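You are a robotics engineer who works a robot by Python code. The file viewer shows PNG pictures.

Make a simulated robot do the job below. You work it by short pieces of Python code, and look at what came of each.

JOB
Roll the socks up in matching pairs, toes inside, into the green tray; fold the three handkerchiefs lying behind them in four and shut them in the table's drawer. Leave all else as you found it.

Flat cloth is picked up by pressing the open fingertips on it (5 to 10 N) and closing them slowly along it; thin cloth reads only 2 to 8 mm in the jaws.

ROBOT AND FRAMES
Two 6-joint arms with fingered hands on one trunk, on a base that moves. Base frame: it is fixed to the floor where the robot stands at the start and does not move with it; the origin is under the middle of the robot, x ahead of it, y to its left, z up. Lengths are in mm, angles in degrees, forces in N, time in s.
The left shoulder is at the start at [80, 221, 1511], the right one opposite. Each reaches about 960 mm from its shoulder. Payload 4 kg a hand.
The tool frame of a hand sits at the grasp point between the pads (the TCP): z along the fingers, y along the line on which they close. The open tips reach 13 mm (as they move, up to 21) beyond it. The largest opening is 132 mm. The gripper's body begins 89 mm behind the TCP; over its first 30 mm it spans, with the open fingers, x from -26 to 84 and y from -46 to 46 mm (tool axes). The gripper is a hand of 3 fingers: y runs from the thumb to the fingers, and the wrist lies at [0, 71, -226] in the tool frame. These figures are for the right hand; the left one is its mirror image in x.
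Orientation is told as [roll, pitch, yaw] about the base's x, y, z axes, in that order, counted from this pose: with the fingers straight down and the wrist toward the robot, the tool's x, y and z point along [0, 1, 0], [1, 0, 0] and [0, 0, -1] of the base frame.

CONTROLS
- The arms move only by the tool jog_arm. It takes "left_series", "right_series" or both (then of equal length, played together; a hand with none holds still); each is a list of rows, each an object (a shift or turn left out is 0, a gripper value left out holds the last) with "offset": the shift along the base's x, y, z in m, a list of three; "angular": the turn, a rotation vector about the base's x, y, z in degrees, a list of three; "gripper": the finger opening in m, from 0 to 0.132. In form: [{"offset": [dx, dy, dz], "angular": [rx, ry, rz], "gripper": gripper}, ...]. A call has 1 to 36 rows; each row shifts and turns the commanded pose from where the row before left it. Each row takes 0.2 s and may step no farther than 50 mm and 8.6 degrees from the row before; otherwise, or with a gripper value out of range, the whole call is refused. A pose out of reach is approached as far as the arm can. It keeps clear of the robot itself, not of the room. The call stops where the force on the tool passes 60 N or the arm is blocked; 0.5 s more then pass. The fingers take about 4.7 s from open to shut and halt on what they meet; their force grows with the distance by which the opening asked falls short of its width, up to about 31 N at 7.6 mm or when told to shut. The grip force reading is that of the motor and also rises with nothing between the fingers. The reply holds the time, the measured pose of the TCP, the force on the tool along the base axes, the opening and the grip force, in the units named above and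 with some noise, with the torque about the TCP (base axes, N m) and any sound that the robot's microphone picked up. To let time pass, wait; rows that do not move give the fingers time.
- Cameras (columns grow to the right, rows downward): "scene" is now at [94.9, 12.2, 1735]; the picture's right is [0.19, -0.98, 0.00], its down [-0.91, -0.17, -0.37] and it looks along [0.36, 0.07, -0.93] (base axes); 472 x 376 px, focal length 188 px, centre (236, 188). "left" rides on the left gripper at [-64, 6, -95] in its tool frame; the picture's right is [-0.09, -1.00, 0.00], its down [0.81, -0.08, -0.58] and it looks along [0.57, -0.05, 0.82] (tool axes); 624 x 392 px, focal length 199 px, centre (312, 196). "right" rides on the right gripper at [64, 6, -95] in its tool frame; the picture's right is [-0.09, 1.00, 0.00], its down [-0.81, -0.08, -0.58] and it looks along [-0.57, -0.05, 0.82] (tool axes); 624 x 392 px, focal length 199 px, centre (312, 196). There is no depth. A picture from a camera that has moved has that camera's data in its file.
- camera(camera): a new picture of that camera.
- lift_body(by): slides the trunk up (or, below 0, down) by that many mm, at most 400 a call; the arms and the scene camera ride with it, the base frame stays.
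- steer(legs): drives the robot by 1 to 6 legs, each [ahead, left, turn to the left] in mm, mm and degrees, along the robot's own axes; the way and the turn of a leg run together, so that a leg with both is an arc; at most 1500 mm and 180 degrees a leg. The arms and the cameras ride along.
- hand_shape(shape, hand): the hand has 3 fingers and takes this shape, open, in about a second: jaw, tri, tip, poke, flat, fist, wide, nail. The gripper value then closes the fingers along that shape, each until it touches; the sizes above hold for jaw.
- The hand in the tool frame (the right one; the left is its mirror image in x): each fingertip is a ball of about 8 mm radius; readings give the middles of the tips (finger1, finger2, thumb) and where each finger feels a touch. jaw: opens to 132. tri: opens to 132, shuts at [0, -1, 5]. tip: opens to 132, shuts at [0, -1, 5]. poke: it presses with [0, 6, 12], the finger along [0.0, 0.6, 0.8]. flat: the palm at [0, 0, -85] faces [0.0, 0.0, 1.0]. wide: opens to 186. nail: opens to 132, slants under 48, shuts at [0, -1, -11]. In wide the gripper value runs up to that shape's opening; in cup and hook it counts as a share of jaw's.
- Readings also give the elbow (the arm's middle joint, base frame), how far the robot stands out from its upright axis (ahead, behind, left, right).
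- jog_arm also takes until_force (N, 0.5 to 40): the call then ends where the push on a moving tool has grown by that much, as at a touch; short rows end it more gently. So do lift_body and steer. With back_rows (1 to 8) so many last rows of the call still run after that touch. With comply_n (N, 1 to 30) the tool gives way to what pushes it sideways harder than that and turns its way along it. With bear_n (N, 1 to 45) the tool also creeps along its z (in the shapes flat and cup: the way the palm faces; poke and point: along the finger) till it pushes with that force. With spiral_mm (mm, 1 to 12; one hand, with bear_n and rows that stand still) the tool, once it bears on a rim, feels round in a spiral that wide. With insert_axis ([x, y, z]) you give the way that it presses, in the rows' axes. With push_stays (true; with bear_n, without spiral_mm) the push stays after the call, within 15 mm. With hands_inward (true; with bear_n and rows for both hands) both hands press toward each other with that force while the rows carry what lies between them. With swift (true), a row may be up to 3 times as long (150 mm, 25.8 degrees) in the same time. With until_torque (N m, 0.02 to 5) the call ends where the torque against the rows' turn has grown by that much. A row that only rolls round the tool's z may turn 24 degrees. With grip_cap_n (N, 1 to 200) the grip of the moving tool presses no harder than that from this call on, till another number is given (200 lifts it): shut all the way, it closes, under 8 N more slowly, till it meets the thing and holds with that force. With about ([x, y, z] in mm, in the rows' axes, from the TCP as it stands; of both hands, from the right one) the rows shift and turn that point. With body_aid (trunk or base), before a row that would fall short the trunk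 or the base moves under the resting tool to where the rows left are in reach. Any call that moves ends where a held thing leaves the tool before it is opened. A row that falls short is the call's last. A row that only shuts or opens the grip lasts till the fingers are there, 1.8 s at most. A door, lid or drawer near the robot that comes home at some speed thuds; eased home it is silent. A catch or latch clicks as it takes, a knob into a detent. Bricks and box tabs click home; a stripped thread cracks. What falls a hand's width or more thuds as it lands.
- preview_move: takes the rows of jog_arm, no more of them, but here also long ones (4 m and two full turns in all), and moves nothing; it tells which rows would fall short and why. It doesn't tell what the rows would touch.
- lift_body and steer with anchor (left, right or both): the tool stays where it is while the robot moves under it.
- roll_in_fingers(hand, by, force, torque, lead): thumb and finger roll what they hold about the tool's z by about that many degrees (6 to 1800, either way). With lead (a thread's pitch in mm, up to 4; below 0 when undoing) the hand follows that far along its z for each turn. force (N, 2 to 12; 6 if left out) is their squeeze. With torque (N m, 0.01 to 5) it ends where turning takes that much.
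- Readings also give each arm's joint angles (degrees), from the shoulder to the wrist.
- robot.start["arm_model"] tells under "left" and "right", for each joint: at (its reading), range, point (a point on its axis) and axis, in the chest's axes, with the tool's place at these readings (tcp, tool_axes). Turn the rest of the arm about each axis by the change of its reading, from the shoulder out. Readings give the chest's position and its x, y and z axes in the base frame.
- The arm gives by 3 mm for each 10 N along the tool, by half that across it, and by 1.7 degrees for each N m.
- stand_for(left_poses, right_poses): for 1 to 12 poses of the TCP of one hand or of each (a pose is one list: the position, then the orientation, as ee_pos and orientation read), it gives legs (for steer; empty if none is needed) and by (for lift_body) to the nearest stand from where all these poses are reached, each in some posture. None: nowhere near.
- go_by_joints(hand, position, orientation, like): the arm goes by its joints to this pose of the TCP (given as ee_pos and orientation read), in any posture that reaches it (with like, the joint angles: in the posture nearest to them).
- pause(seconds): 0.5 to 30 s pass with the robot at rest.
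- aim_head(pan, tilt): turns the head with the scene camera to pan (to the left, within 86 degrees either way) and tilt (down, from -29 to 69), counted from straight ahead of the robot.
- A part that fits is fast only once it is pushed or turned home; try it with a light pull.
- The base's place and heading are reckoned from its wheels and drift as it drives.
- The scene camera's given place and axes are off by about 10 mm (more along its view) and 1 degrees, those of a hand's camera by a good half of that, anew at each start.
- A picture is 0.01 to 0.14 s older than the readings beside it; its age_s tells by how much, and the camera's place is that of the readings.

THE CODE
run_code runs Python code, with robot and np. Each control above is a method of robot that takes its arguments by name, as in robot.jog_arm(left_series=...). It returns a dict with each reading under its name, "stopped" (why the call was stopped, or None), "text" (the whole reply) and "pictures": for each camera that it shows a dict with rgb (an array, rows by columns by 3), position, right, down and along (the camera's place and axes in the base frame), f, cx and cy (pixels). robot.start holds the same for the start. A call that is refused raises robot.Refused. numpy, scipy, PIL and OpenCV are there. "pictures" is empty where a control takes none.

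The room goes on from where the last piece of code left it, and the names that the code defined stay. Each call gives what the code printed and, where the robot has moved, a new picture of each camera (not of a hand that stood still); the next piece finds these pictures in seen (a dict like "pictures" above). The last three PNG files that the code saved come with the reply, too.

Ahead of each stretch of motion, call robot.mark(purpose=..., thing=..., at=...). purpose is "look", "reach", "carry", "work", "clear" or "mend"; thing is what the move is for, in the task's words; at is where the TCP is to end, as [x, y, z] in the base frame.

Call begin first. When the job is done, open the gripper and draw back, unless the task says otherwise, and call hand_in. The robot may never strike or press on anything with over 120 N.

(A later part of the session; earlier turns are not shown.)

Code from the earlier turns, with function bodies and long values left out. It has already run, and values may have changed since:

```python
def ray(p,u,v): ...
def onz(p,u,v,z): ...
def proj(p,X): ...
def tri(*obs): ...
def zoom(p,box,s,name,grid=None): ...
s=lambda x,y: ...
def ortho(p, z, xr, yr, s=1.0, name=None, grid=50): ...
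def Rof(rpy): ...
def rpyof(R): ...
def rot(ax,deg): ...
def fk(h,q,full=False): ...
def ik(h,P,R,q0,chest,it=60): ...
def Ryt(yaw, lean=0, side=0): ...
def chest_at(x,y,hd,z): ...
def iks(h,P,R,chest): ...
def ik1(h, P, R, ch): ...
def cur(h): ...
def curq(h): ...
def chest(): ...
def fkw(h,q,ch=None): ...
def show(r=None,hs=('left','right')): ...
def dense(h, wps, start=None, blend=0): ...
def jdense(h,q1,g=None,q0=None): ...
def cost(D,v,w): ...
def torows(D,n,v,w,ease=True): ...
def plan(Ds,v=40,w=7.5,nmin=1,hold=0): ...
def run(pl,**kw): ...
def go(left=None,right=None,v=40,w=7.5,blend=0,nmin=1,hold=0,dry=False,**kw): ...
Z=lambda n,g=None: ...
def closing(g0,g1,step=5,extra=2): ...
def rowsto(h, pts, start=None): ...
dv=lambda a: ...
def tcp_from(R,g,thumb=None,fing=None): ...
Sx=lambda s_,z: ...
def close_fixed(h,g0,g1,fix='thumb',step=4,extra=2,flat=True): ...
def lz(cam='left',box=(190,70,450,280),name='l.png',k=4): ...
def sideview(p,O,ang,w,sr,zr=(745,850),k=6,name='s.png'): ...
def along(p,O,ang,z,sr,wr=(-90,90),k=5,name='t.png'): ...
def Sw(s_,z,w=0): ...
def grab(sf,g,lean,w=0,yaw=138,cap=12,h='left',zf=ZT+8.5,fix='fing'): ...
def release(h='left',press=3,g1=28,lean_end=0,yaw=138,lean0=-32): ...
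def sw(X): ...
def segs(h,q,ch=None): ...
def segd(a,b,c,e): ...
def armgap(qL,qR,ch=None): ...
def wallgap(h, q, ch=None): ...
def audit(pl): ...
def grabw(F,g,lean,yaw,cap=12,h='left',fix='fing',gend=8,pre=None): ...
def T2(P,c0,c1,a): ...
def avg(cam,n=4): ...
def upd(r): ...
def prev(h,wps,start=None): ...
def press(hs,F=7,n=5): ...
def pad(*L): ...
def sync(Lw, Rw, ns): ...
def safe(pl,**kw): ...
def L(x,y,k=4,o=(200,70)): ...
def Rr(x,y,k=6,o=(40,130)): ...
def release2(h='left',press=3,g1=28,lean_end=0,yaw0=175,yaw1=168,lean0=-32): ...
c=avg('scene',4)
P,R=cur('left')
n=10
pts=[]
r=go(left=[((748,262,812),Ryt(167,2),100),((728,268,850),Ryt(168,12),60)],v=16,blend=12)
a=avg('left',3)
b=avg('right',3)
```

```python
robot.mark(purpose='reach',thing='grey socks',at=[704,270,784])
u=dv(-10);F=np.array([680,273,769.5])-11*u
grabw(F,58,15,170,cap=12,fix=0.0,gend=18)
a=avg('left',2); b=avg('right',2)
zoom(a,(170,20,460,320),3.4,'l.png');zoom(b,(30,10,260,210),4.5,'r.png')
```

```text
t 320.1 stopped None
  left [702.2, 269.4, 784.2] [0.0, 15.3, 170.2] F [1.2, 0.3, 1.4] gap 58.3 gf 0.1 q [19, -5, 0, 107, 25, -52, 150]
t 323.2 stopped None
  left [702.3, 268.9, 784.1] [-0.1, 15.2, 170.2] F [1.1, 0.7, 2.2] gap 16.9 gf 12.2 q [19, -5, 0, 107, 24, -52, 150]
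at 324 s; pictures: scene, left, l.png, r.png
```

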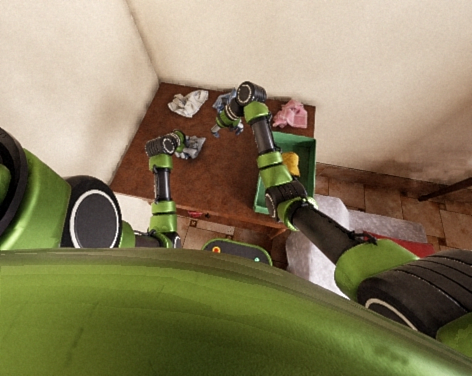

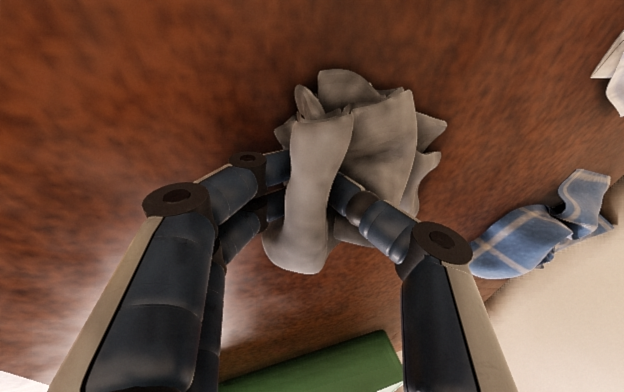

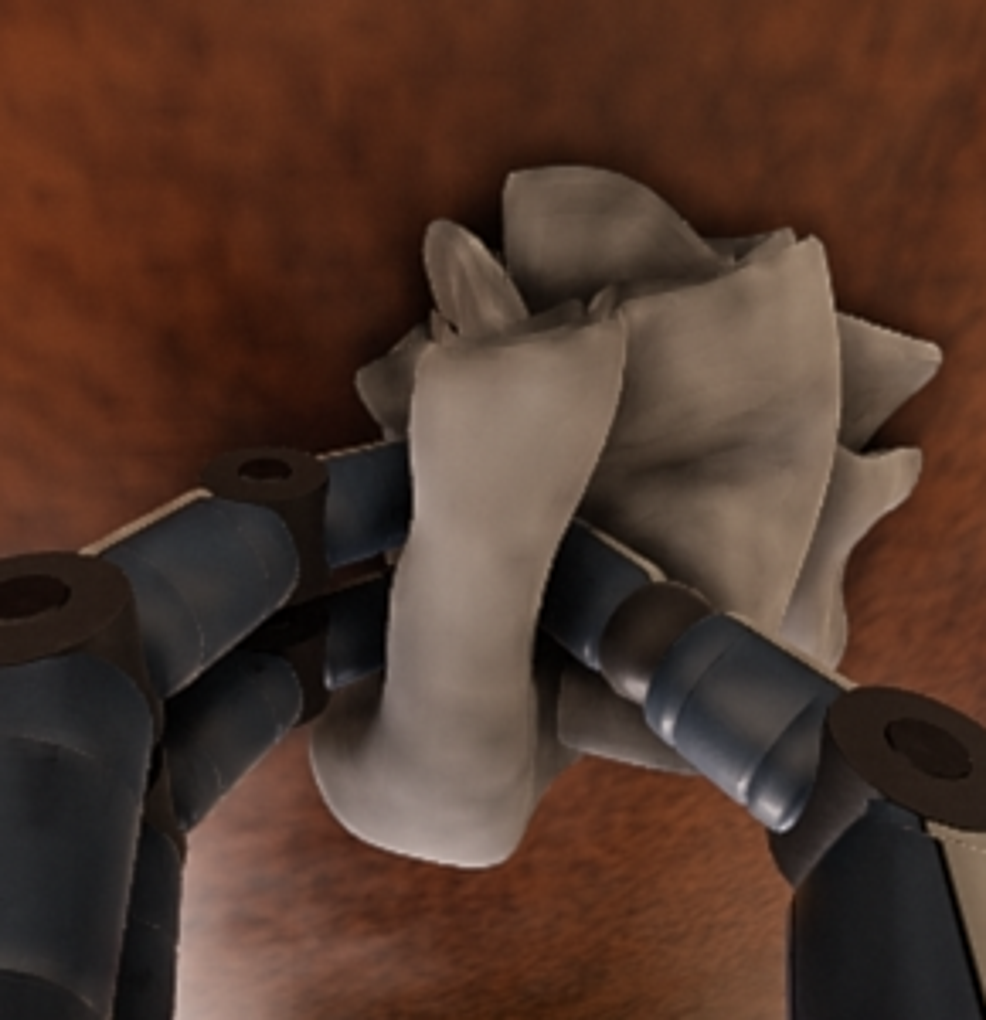

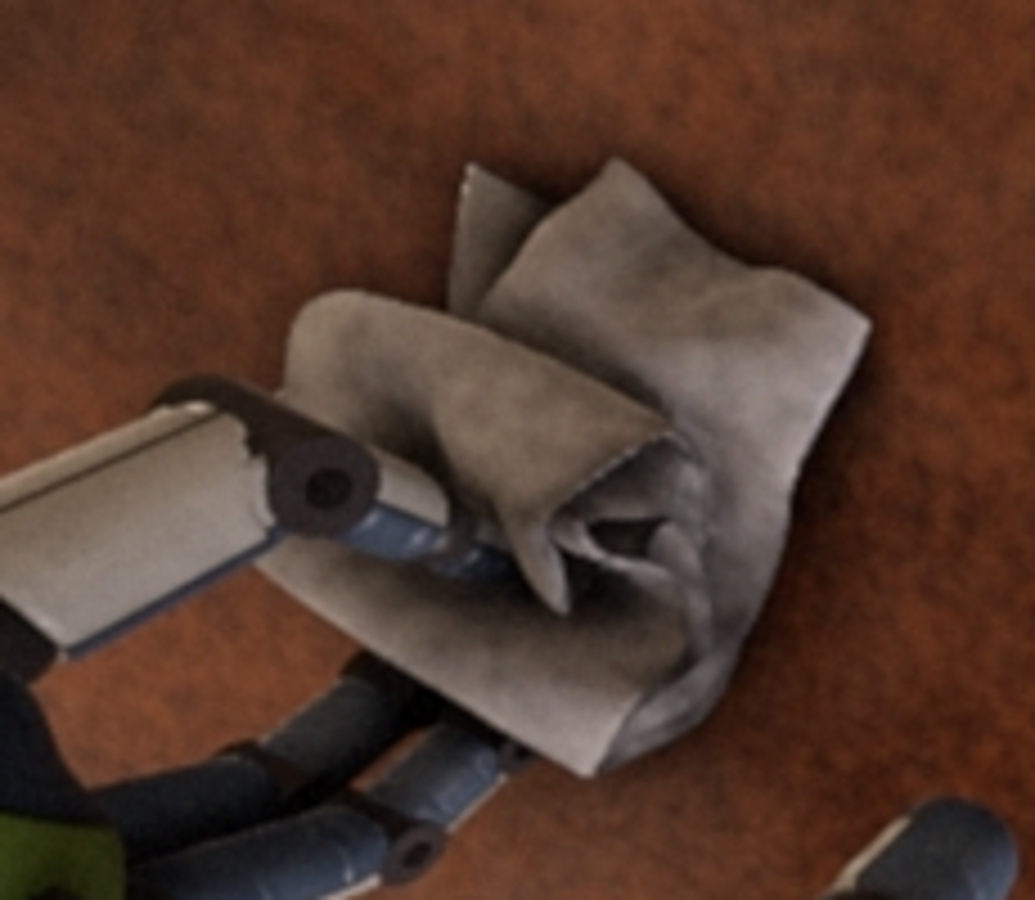

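```python
robot.mark(purpose='carry',thing='grey socks',at=[545,-185,803])
r=go(left=[((712,268,812),Ryt(170,6),0),((730,266,842),Ryt(168,-4),0),((735,258,895),Ryt(165,-5),0)],v=20,blend=14);show(r,['left'])
a=avg('left',2); b=avg('right',2);c=avg('scene',3)
zoom(a,(170,20,460,320),3.4,'l.png');zoom(b,(0,0,260,210),4,'r.png');zoom(c,(155,100,235,170),12,'s.png')
```

```text
t 325.8 stopped None
  left [735.4, 258.2, 894.3] [0.1, -5.0, 165.1] F [-0.3, -0.6, -0.9] gap 15.2 gf 11.5 q [14, 16, 0, 106, 13, -89, 161]
at 327 s; pictures: scene, left, l.png, r.png, s.png
```

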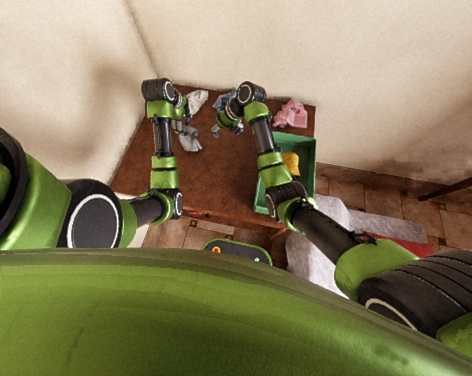

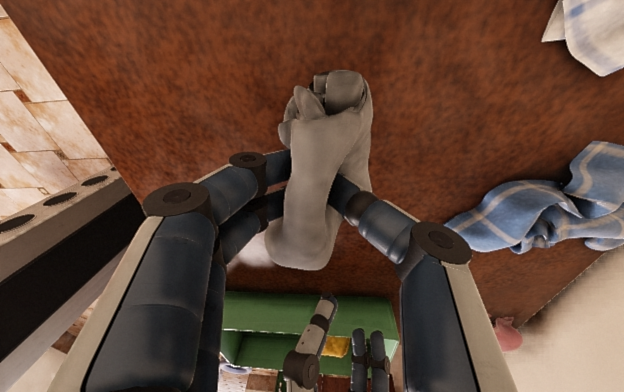

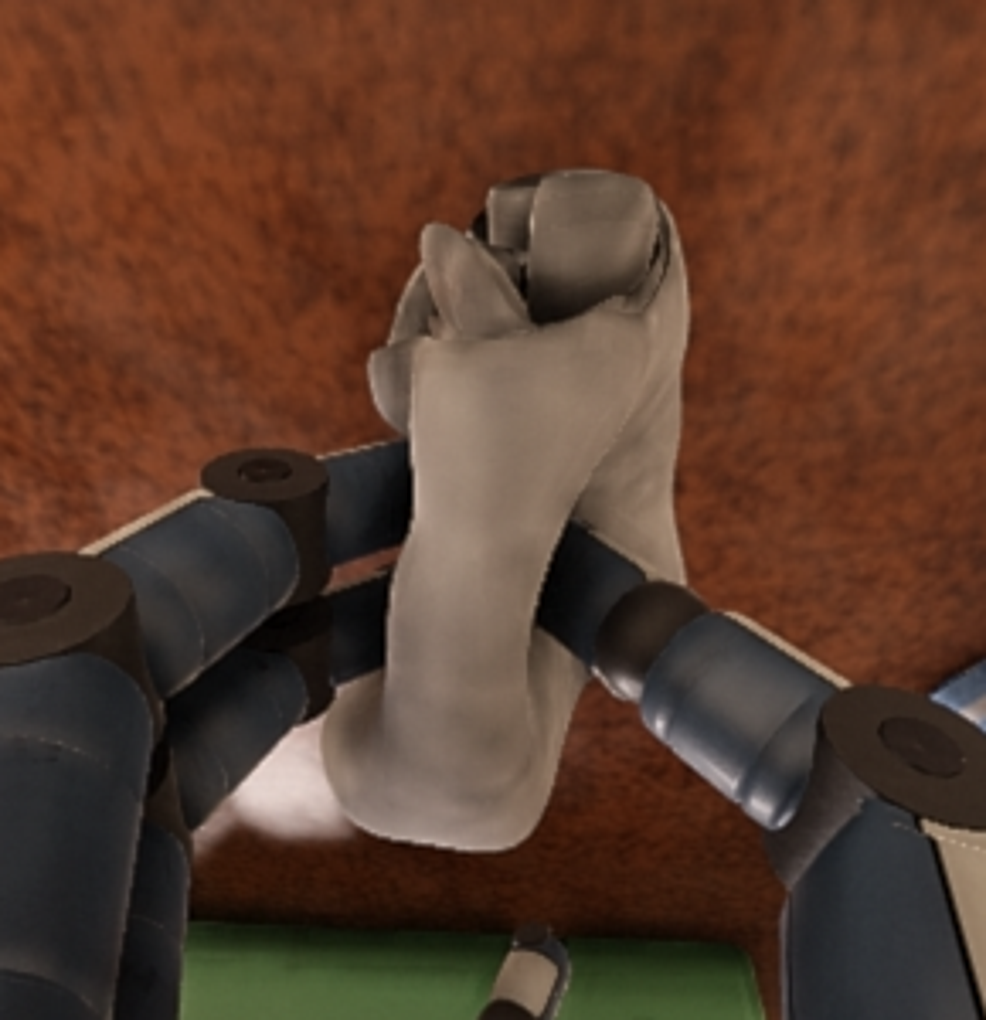

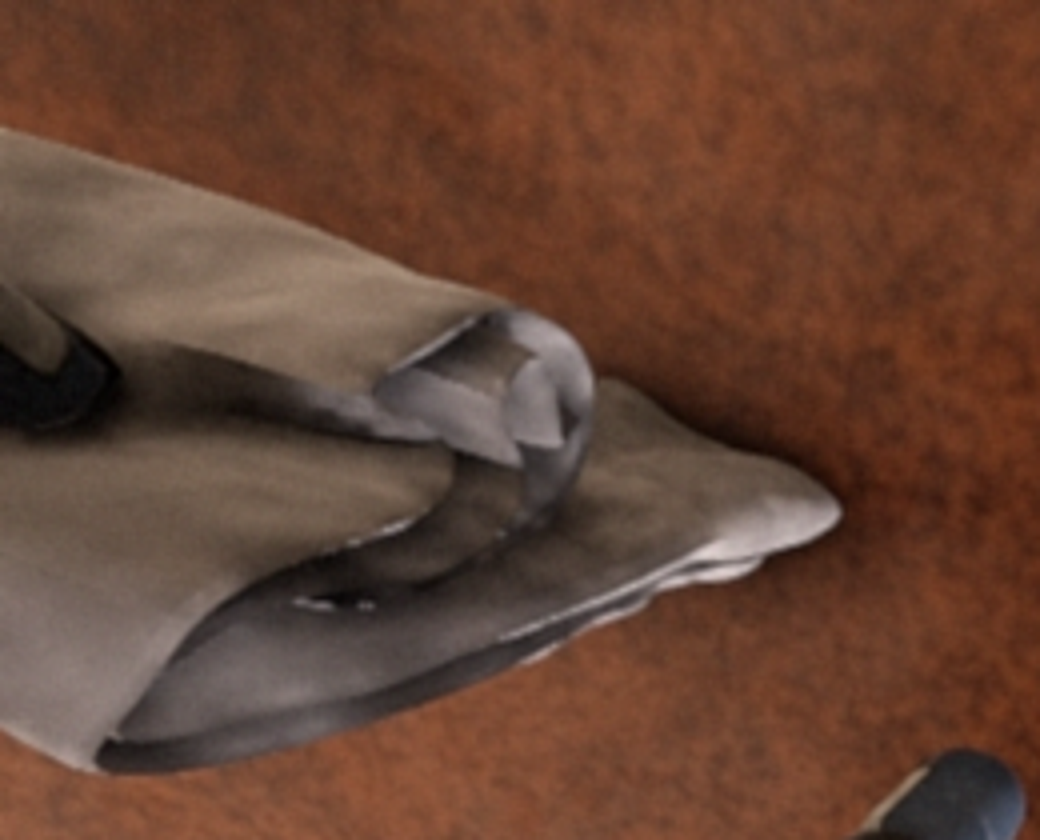

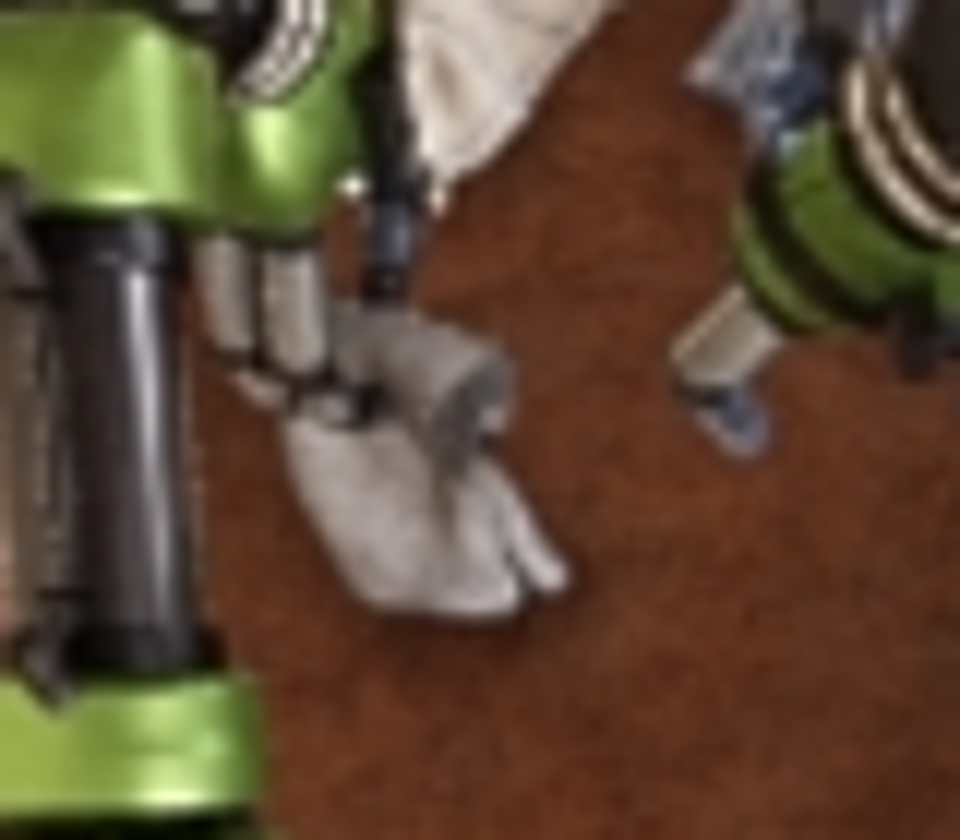

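```python
q=curq('right').copy();q[0]+=48;q[3]+=8
print(fkw('right',q)[0].round(),rpyof(fkw('right',q)[1]).round())
Lw=[((715,200,965),Ryt(152,-4)),((640,20,975),Ryt(118,-3)),((552,-168,970),Ryt(88,-3))]
pl=plan({'left':dense('left',Lw,blend=60),'right':jdense('right',q)},v=40,w=7.5)
o=audit(pl);print(o[:,0].round())
print(robot.preview_move(**pl)['text'][:400])
P0=(np.array([552,-168,970.]),Ryt(88,-3))
print(prev('left',Lw+[((550,-150,890),Ryt(88,-3)),((550,-122,842),Ryt(88,-5)),((548,-160,830),Ryt(88,-25)),((547,-185,806),Ryt(88,-30))]))
for P,R in Lw+[((550,-122,842),Ryt(88,-5)),((547,-185,806),Ryt(88,-30)),((547,-195,830),Ryt(88,8))]:
    print(ik1('left',np.array(P,float),R,chest()))
```

```text
[ 808. -437.  948.] [  23.   -0. -113.]
rows 15 min arm gap 98 (row 0), wall gap 177, min z L 907 R 892
[ 98. 111. 123. 134. 144. 155. 166. 178. 183. 173. 161. 148. 132. 116.
 108.]
every row is in reach
left fingertips at the last pose, as now bent (base frame): [[564.0, -156.0, 968.0], [540.0, -155.0, 968.0], [551.0, -181.0, 968.0]]
right fingertips at the last pose, as now bent (base frame): [[805.0, -480.0, 947.0], [785.0, -471.0, 937.0], [829.0, -397.0, 942.0]]
left hand would fall short: row 2, 3, 4, 5, 6, 7 (row 2: the arm would meet the other arm; short by 90.0 mm and 16.0 degrees; the last pose is in reach with the trunk moved by 150.0 mm; with body_aid the robot looks for a place from which the rows are in reach
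(array([   7.9075377 ,   19.03951742,    0.        ,  115.26848946,
         17.65880319, -101.64089594,  158.24317125]), np.True_, np.float64(13.359104062138371))
(array([ -14.40687433,   16.1958033 ,    0.        ,  121.66132657,
         24.91900165, -107.0053818 ,  151.88749194]), np.True_, np.float64(7.994618203279984))
(array([ -39.53797148,   21.65240951,    0.        ,  111.84817786,
         26.98608531, -104.60201616,  146.72776369]), np.True_, np.float64(10.397983842213549))
(array([-36.07565271,   8.7851471 ,   0.        , 106.57311077,
        26.19472009, -91.1845397 , 135.80149239]), np.True_, np.float64(23.815460301716215))
(array([-49.78511522,  25.85490812,   0.        ,  75.80356025,
         5.91274749, -93.5992918 , 144.05214786]), np.True_, np.float64(21.400708202800004))
(array([-38.39955847,   9.58247747,   0.        , 100.43854179,
        34.6474395 , -76.28505222, 133.92636668]), np.True_, np.float64(38.073633316377084))
at 328 s; pictures: scene
```

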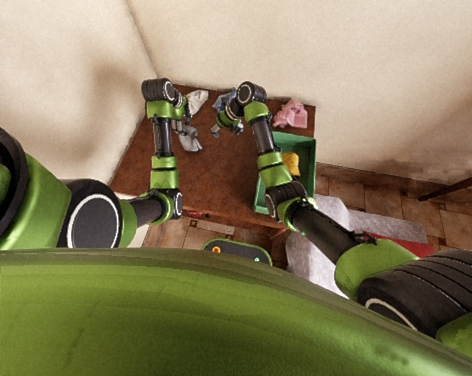

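```python
ql=ik1('left',np.array((547,-180,806.)),Ryt(88,-28),chest())[0]
for dq in(48,58,66,75):
    q=curq('right').copy();q[0]+=dq;q[3]+=8
    print(dq,fkw('right',q)[0].round(),armgap(ql,q),wallgap('right',q))
ql=ik1('left',np.array((530,-170,806.)),Ryt(20,-28),chest());print(ql)
for dq in(48,58,66,75):
    q=curq('right').copy();q[0]+=dq;q[3]+=8
    print(dq,armgap(ql[0],q))
```

```text
48 [ 808. -437.  948.] 61.99793731088997 198.75084274442327
58 [ 763. -540.  948.] 109.87484281540387 236.04956320237204
66 [ 714. -616.  948.] 142.23890862559875 279.3856576805382
75 [ 648. -692.  948.] 178.98405072837858 339.6553427915064
(array([ -51.82551802,   14.17758056,    0.        ,   93.37987414,
         12.39454476, -109.8029191 ,   81.31293572]), np.True_, np.float64(5.197080903406189))
48 64.03804455394001
58 104.90063791623771
66 134.81740181025924
75 166.13302147075672
at 328 s; pictures: none, as the robot has not moved
```

```python
q=curq('right').copy();q[0]+=58;q[3]+=8
pl=plan({'left':dense('left',Lw,blend=60),'right':jdense('right',q)},v=36,w=7)
r=safe(pl);show(r)
a=avg('left',2); b=avg('right',2);c=avg('scene',3)
zoom(c,(200,100,340,240),7,'s.png')
```

```text
rows 20 min arm gap 99 (row 0), wall gap 176, min z L 904 R 892
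t 333.6 stopped None
  left [551.9, -168.8, 970.8] [-0.2, -3.3, 87.8] F [0.3, -0.2, -0.5] gap 13.6 gf 11.5 q [-40, 22, 0, 113, 27, -105, 147]
  right [765.4, -539.5, 947.0] [23.1, -0.2, -123.2] F [-0.9, 0.1, -0.8] gap 69.1 gf 0.1 q [29, 33, 0, 85, 41, -94, 92]
at 334 s; pictures: scene, right, left, s.png
```

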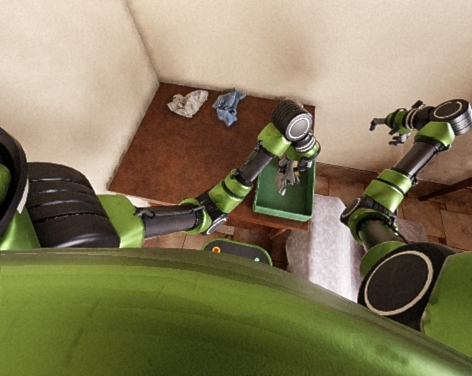

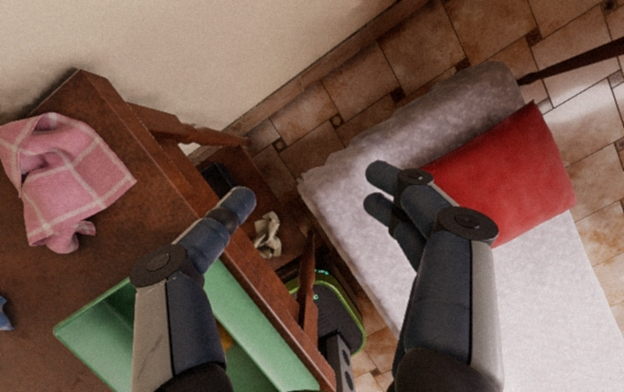

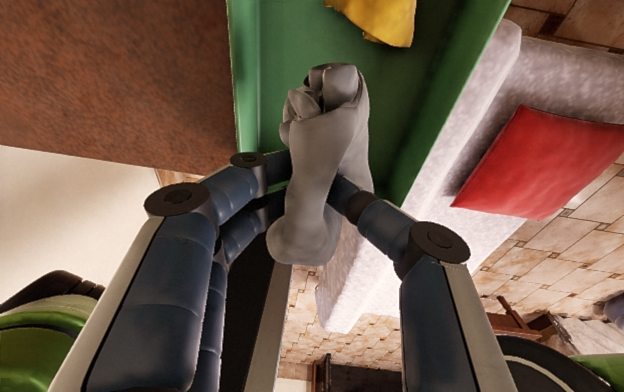

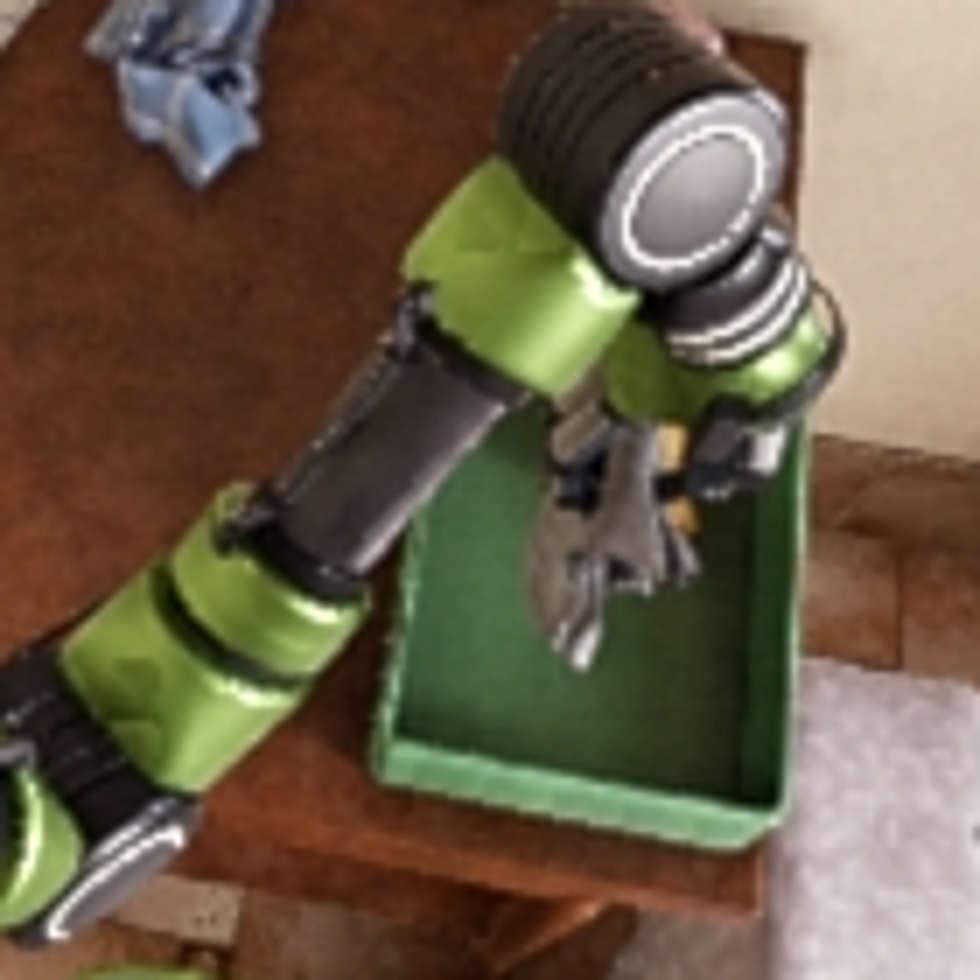

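```python
pl=plan({'left':dense('left',[((545,-185,915),Ryt(87,12)),((543,-172,885),Ryt(87,14)),((543,-140,858),Ryt(87,8))],blend=20)},v=18)
r=safe(pl);show(r,['left'])
a=avg('left',2);c=avg('scene',4)
zoom(a,(150,0,480,320),3,'l.png');zoom(c,(240,140,330,230),11,'s.png')
```

```text
rows 9 min arm gap 154 (row 1), wall gap 236, min z L 858 R 947
t 339.4 stopped None
  left [543.3, -139.4, 857.7] [0.1, 8.3, 87.2] F [0.5, -0.5, -0.3] gap 13.2 gf 11.7 q [-33, 5, 0, 111, 38, -84, 132]
at 340 s; pictures: scene, left, l.png, s.png
```

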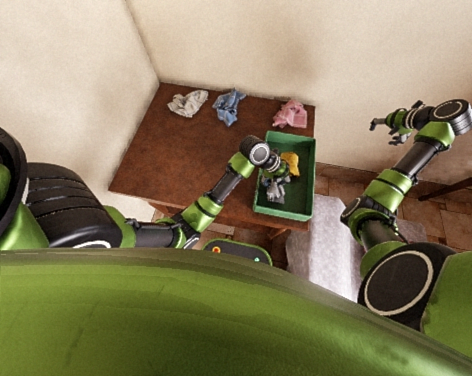

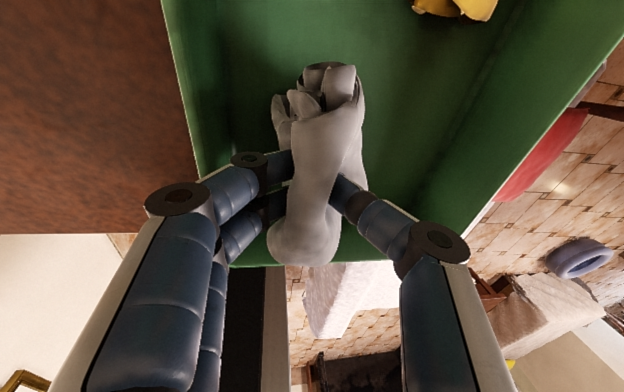

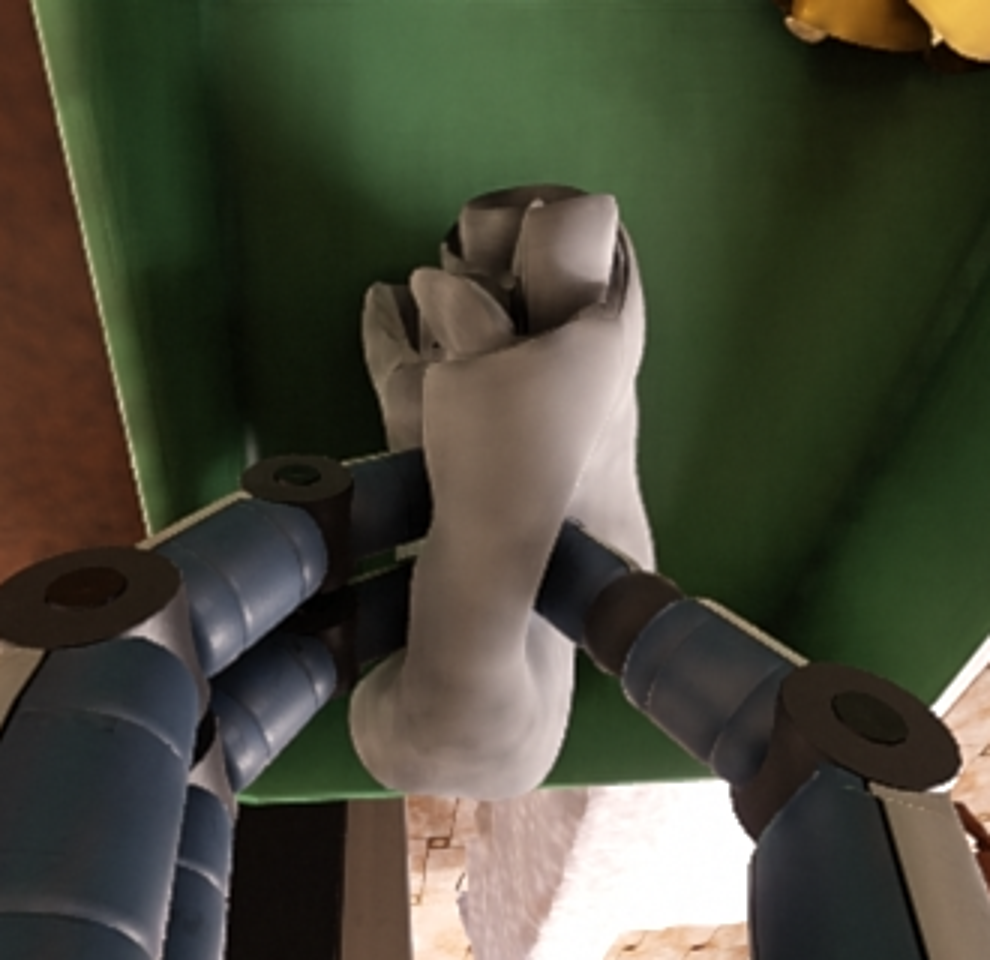

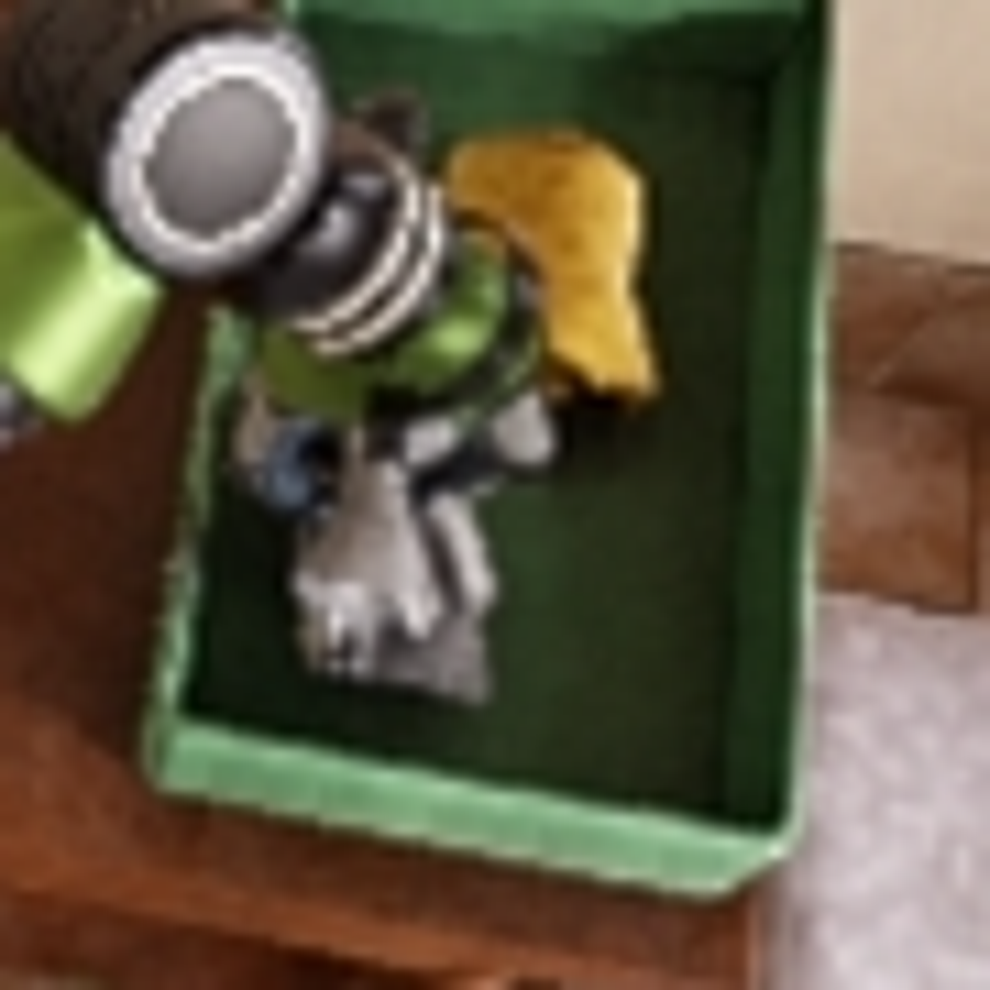

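```python
pl=plan({'left':dense('left',[((544,-128,832),Ryt(86,0)),((543,-150,825),Ryt(86,-16)),((541,-174,816),Ryt(86,-28)),((541,-180,805),Ryt(86,-28))],blend=12)},v=14)
r=safe(pl);show(r,['left'])
a=avg('left',2);c=avg('scene',4)
zoom(a,(150,0,480,320),3,'l.png');zoom(c,(240,140,330,230),11,'s.png')
```

```text
rows 8 min arm gap 105 (row 7), wall gap 236, min z L 805 R 947
t 342.0 stopped None
  left [541.0, -180.1, 805.3] [0.1, -27.9, 86.0] F [-0.8, 0.8, 1.1] gap 13.0 gf 11.9 q [-50, 23, 0, 81, 8, -94, 142]
at 342 s; pictures: scene, left, l.png, s.png
```

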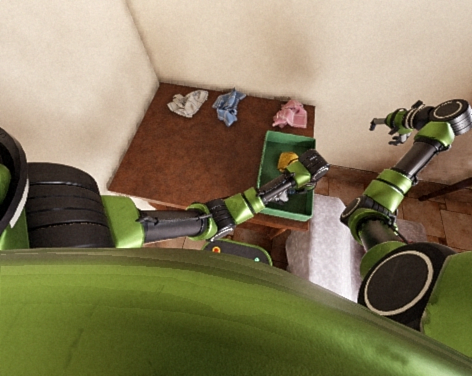

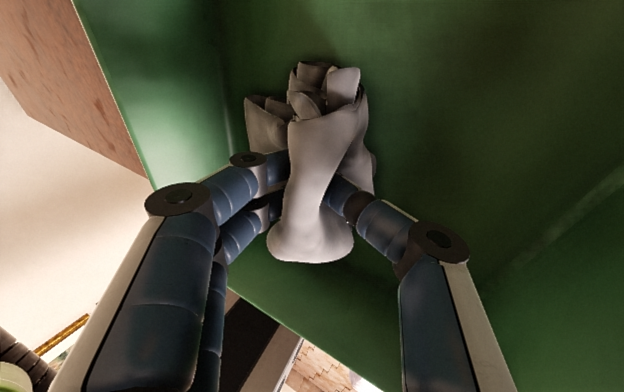

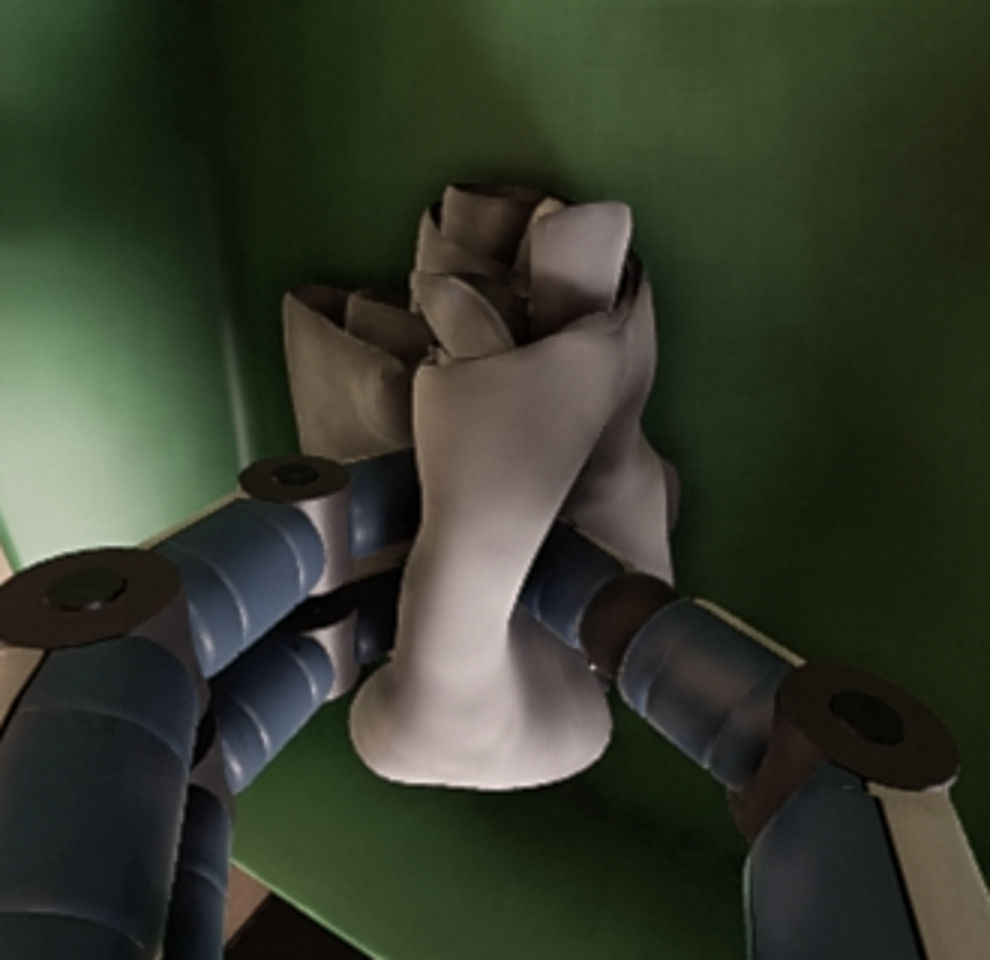

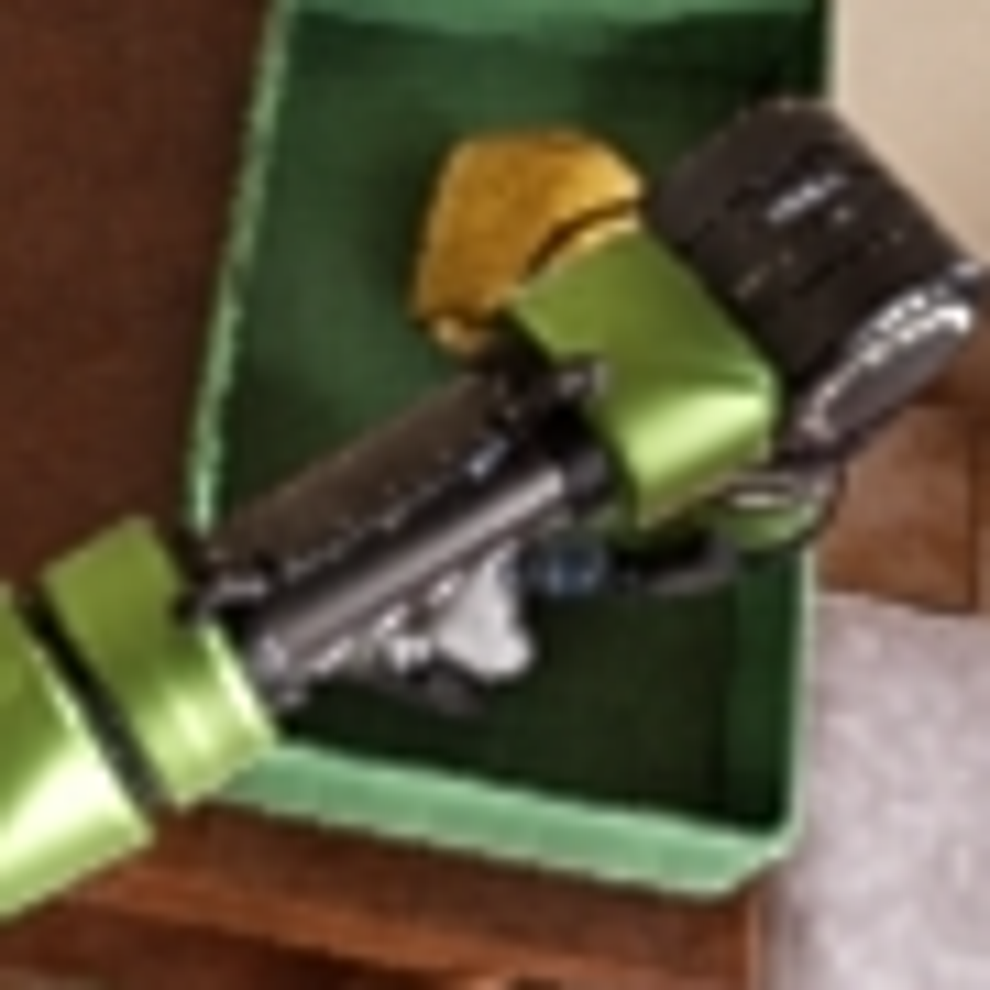

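```python
r=go(left=[((540,-192,809),Ryt(86,-29)),((539,-201,802),Ryt(86,-29))],v=12,blend=6);show(r,['left'])
a0=avg('left',2)
robot.mark(purpose='clear',thing='grey socks',at=[560,-150,900])
r=release2(press=5,lean0=-29,yaw0=86,yaw1=86,g1=38);show(r,['left'])
r=go(left=[((541,-195,870),Ryt(86,10)),((555,-130,905),Ryt(86,10))],v=25,blend=20);show(r,['left'])
a=avg('left',2);c=avg('scene',4)
zoom(a,(200,0,500,300),3.3,'l.png');zoom(c,(240,140,330,230),11,'s.png');zoom(a0,(150,0,480,320),3,'t.png')
```

```text
t 343.4 stopped None
  left [538.8, -201.2, 802.2] [0.4, -29.1, 85.9] F [-1.1, 1.1, 0.9] gap 13.0 gf 12.0 q [-51, 26, 0, 75, 7, -92, 144]
t 345.5 stopped None
  left [537.4, -216.5, 825.9] [-0.3, 7.8, 86.0] F [0.6, -0.7, -0.7] gap 32.6 gf 0.1 q [-41, 11, 0, 98, 34, -75, 134]
t 347.4 stopped None
  left [554.8, -130.0, 905.0] [0.0, 10.3, 86.0] F [0.7, -1.4, -0.5] gap 37.2 gf 0.0 q [-30, 8, 0, 116, 41, -91, 134]
at 347 s; pictures: scene, left, l.png, s.png, t.png
```

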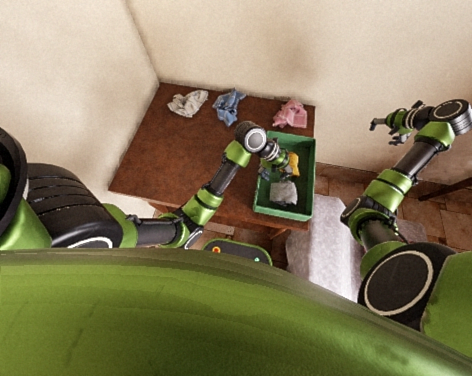

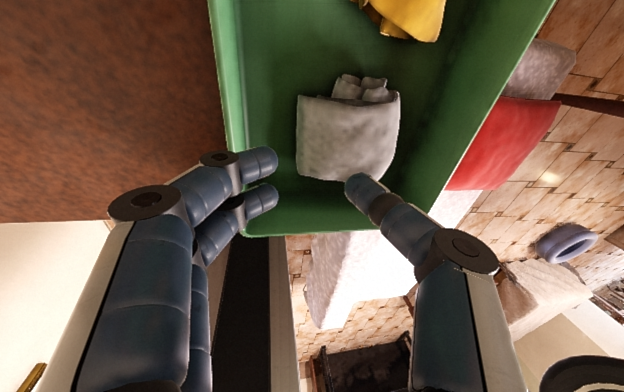

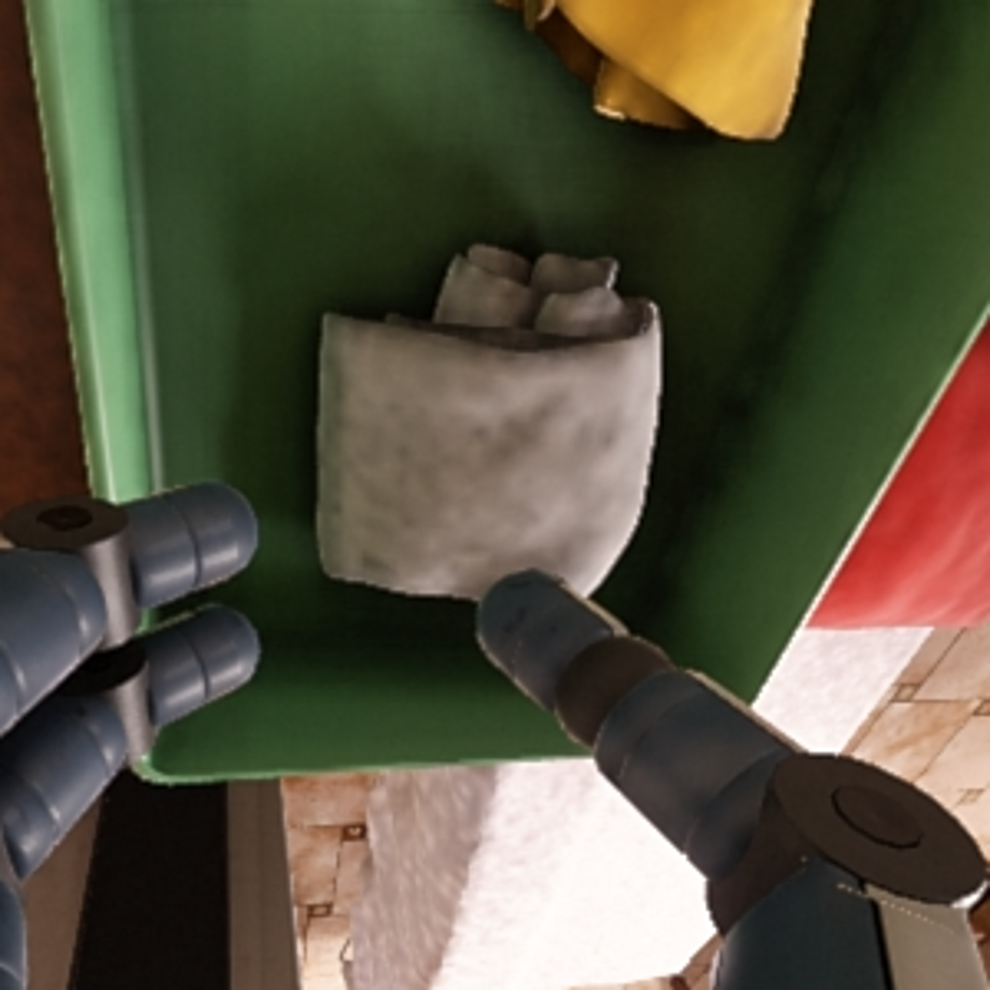

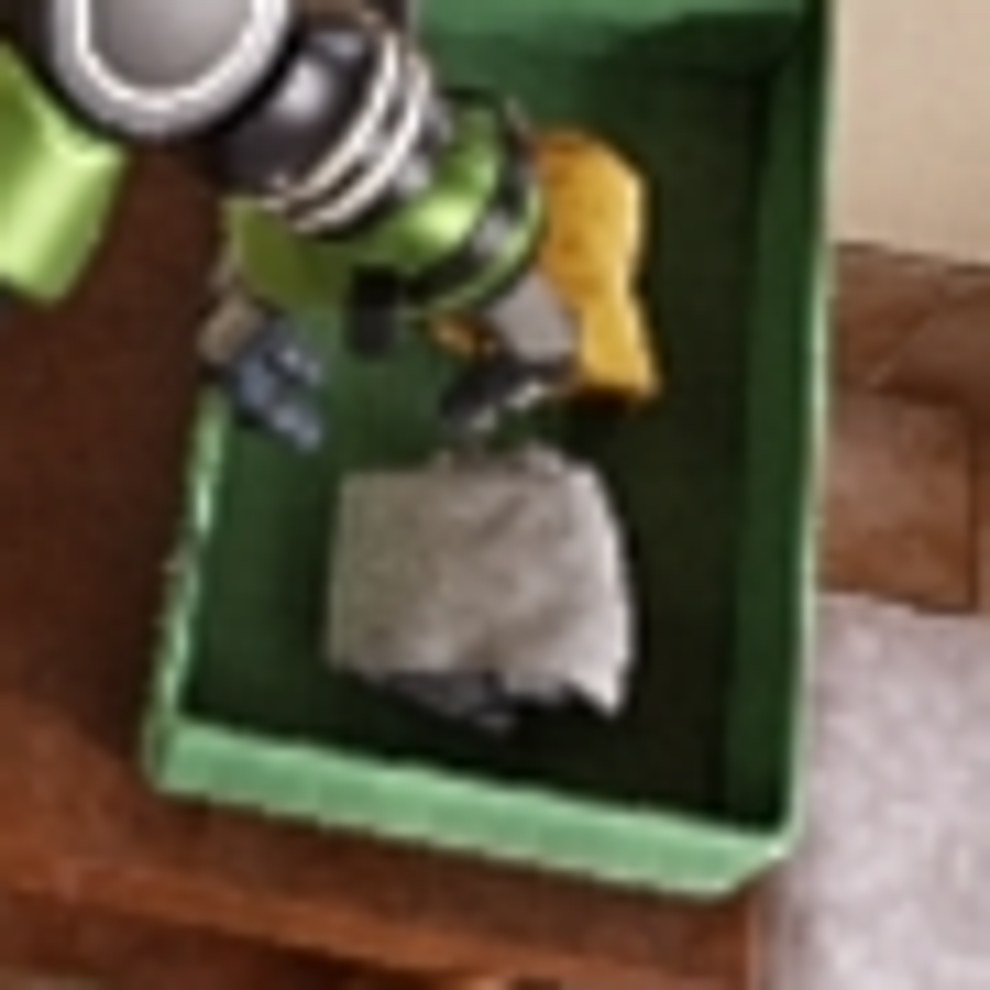

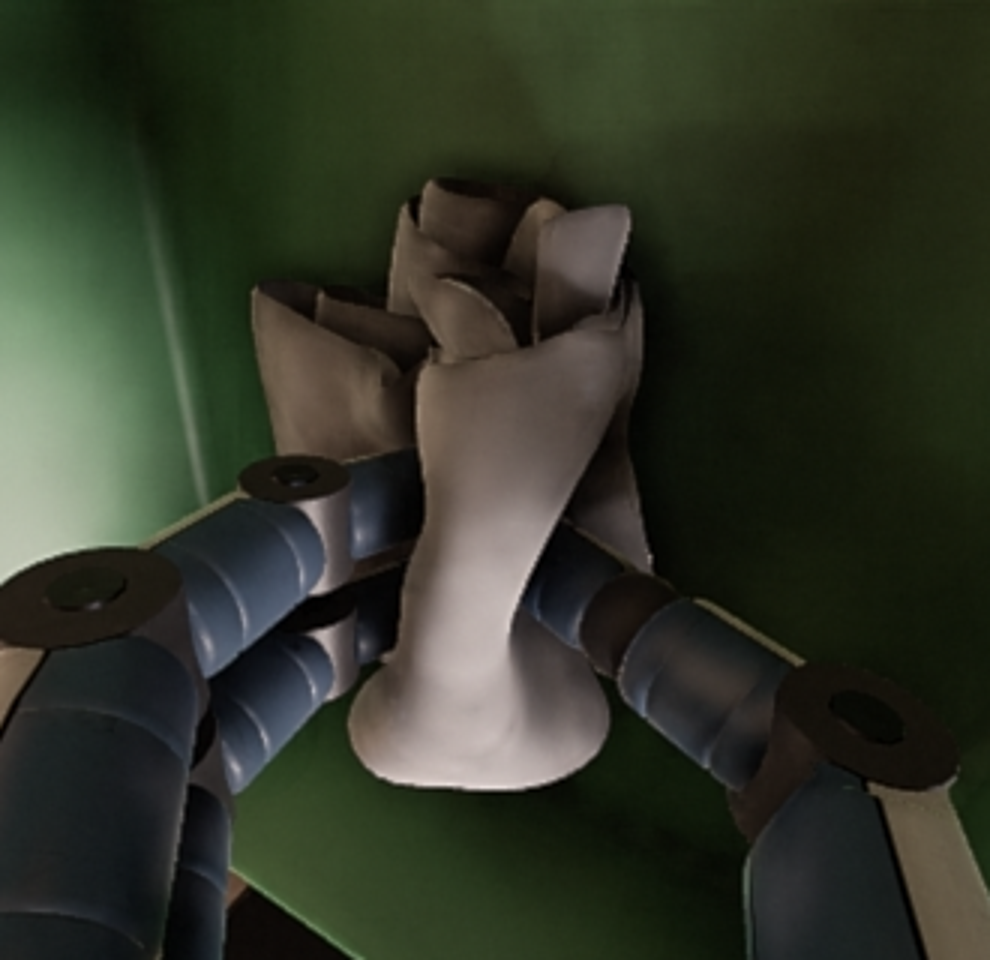

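```python
ortho(a,785,(440,700),(-320,-60),3.5,'t.png',20)
c=avg('scene',8)
ortho(c,768,(820,1160),(-380,520),1.7,'s.png',50);
zoom(c,(155,80,325,140),9,'l.png')
```

```text
at 347 s; pictures: t.png, s.png, l.png
```

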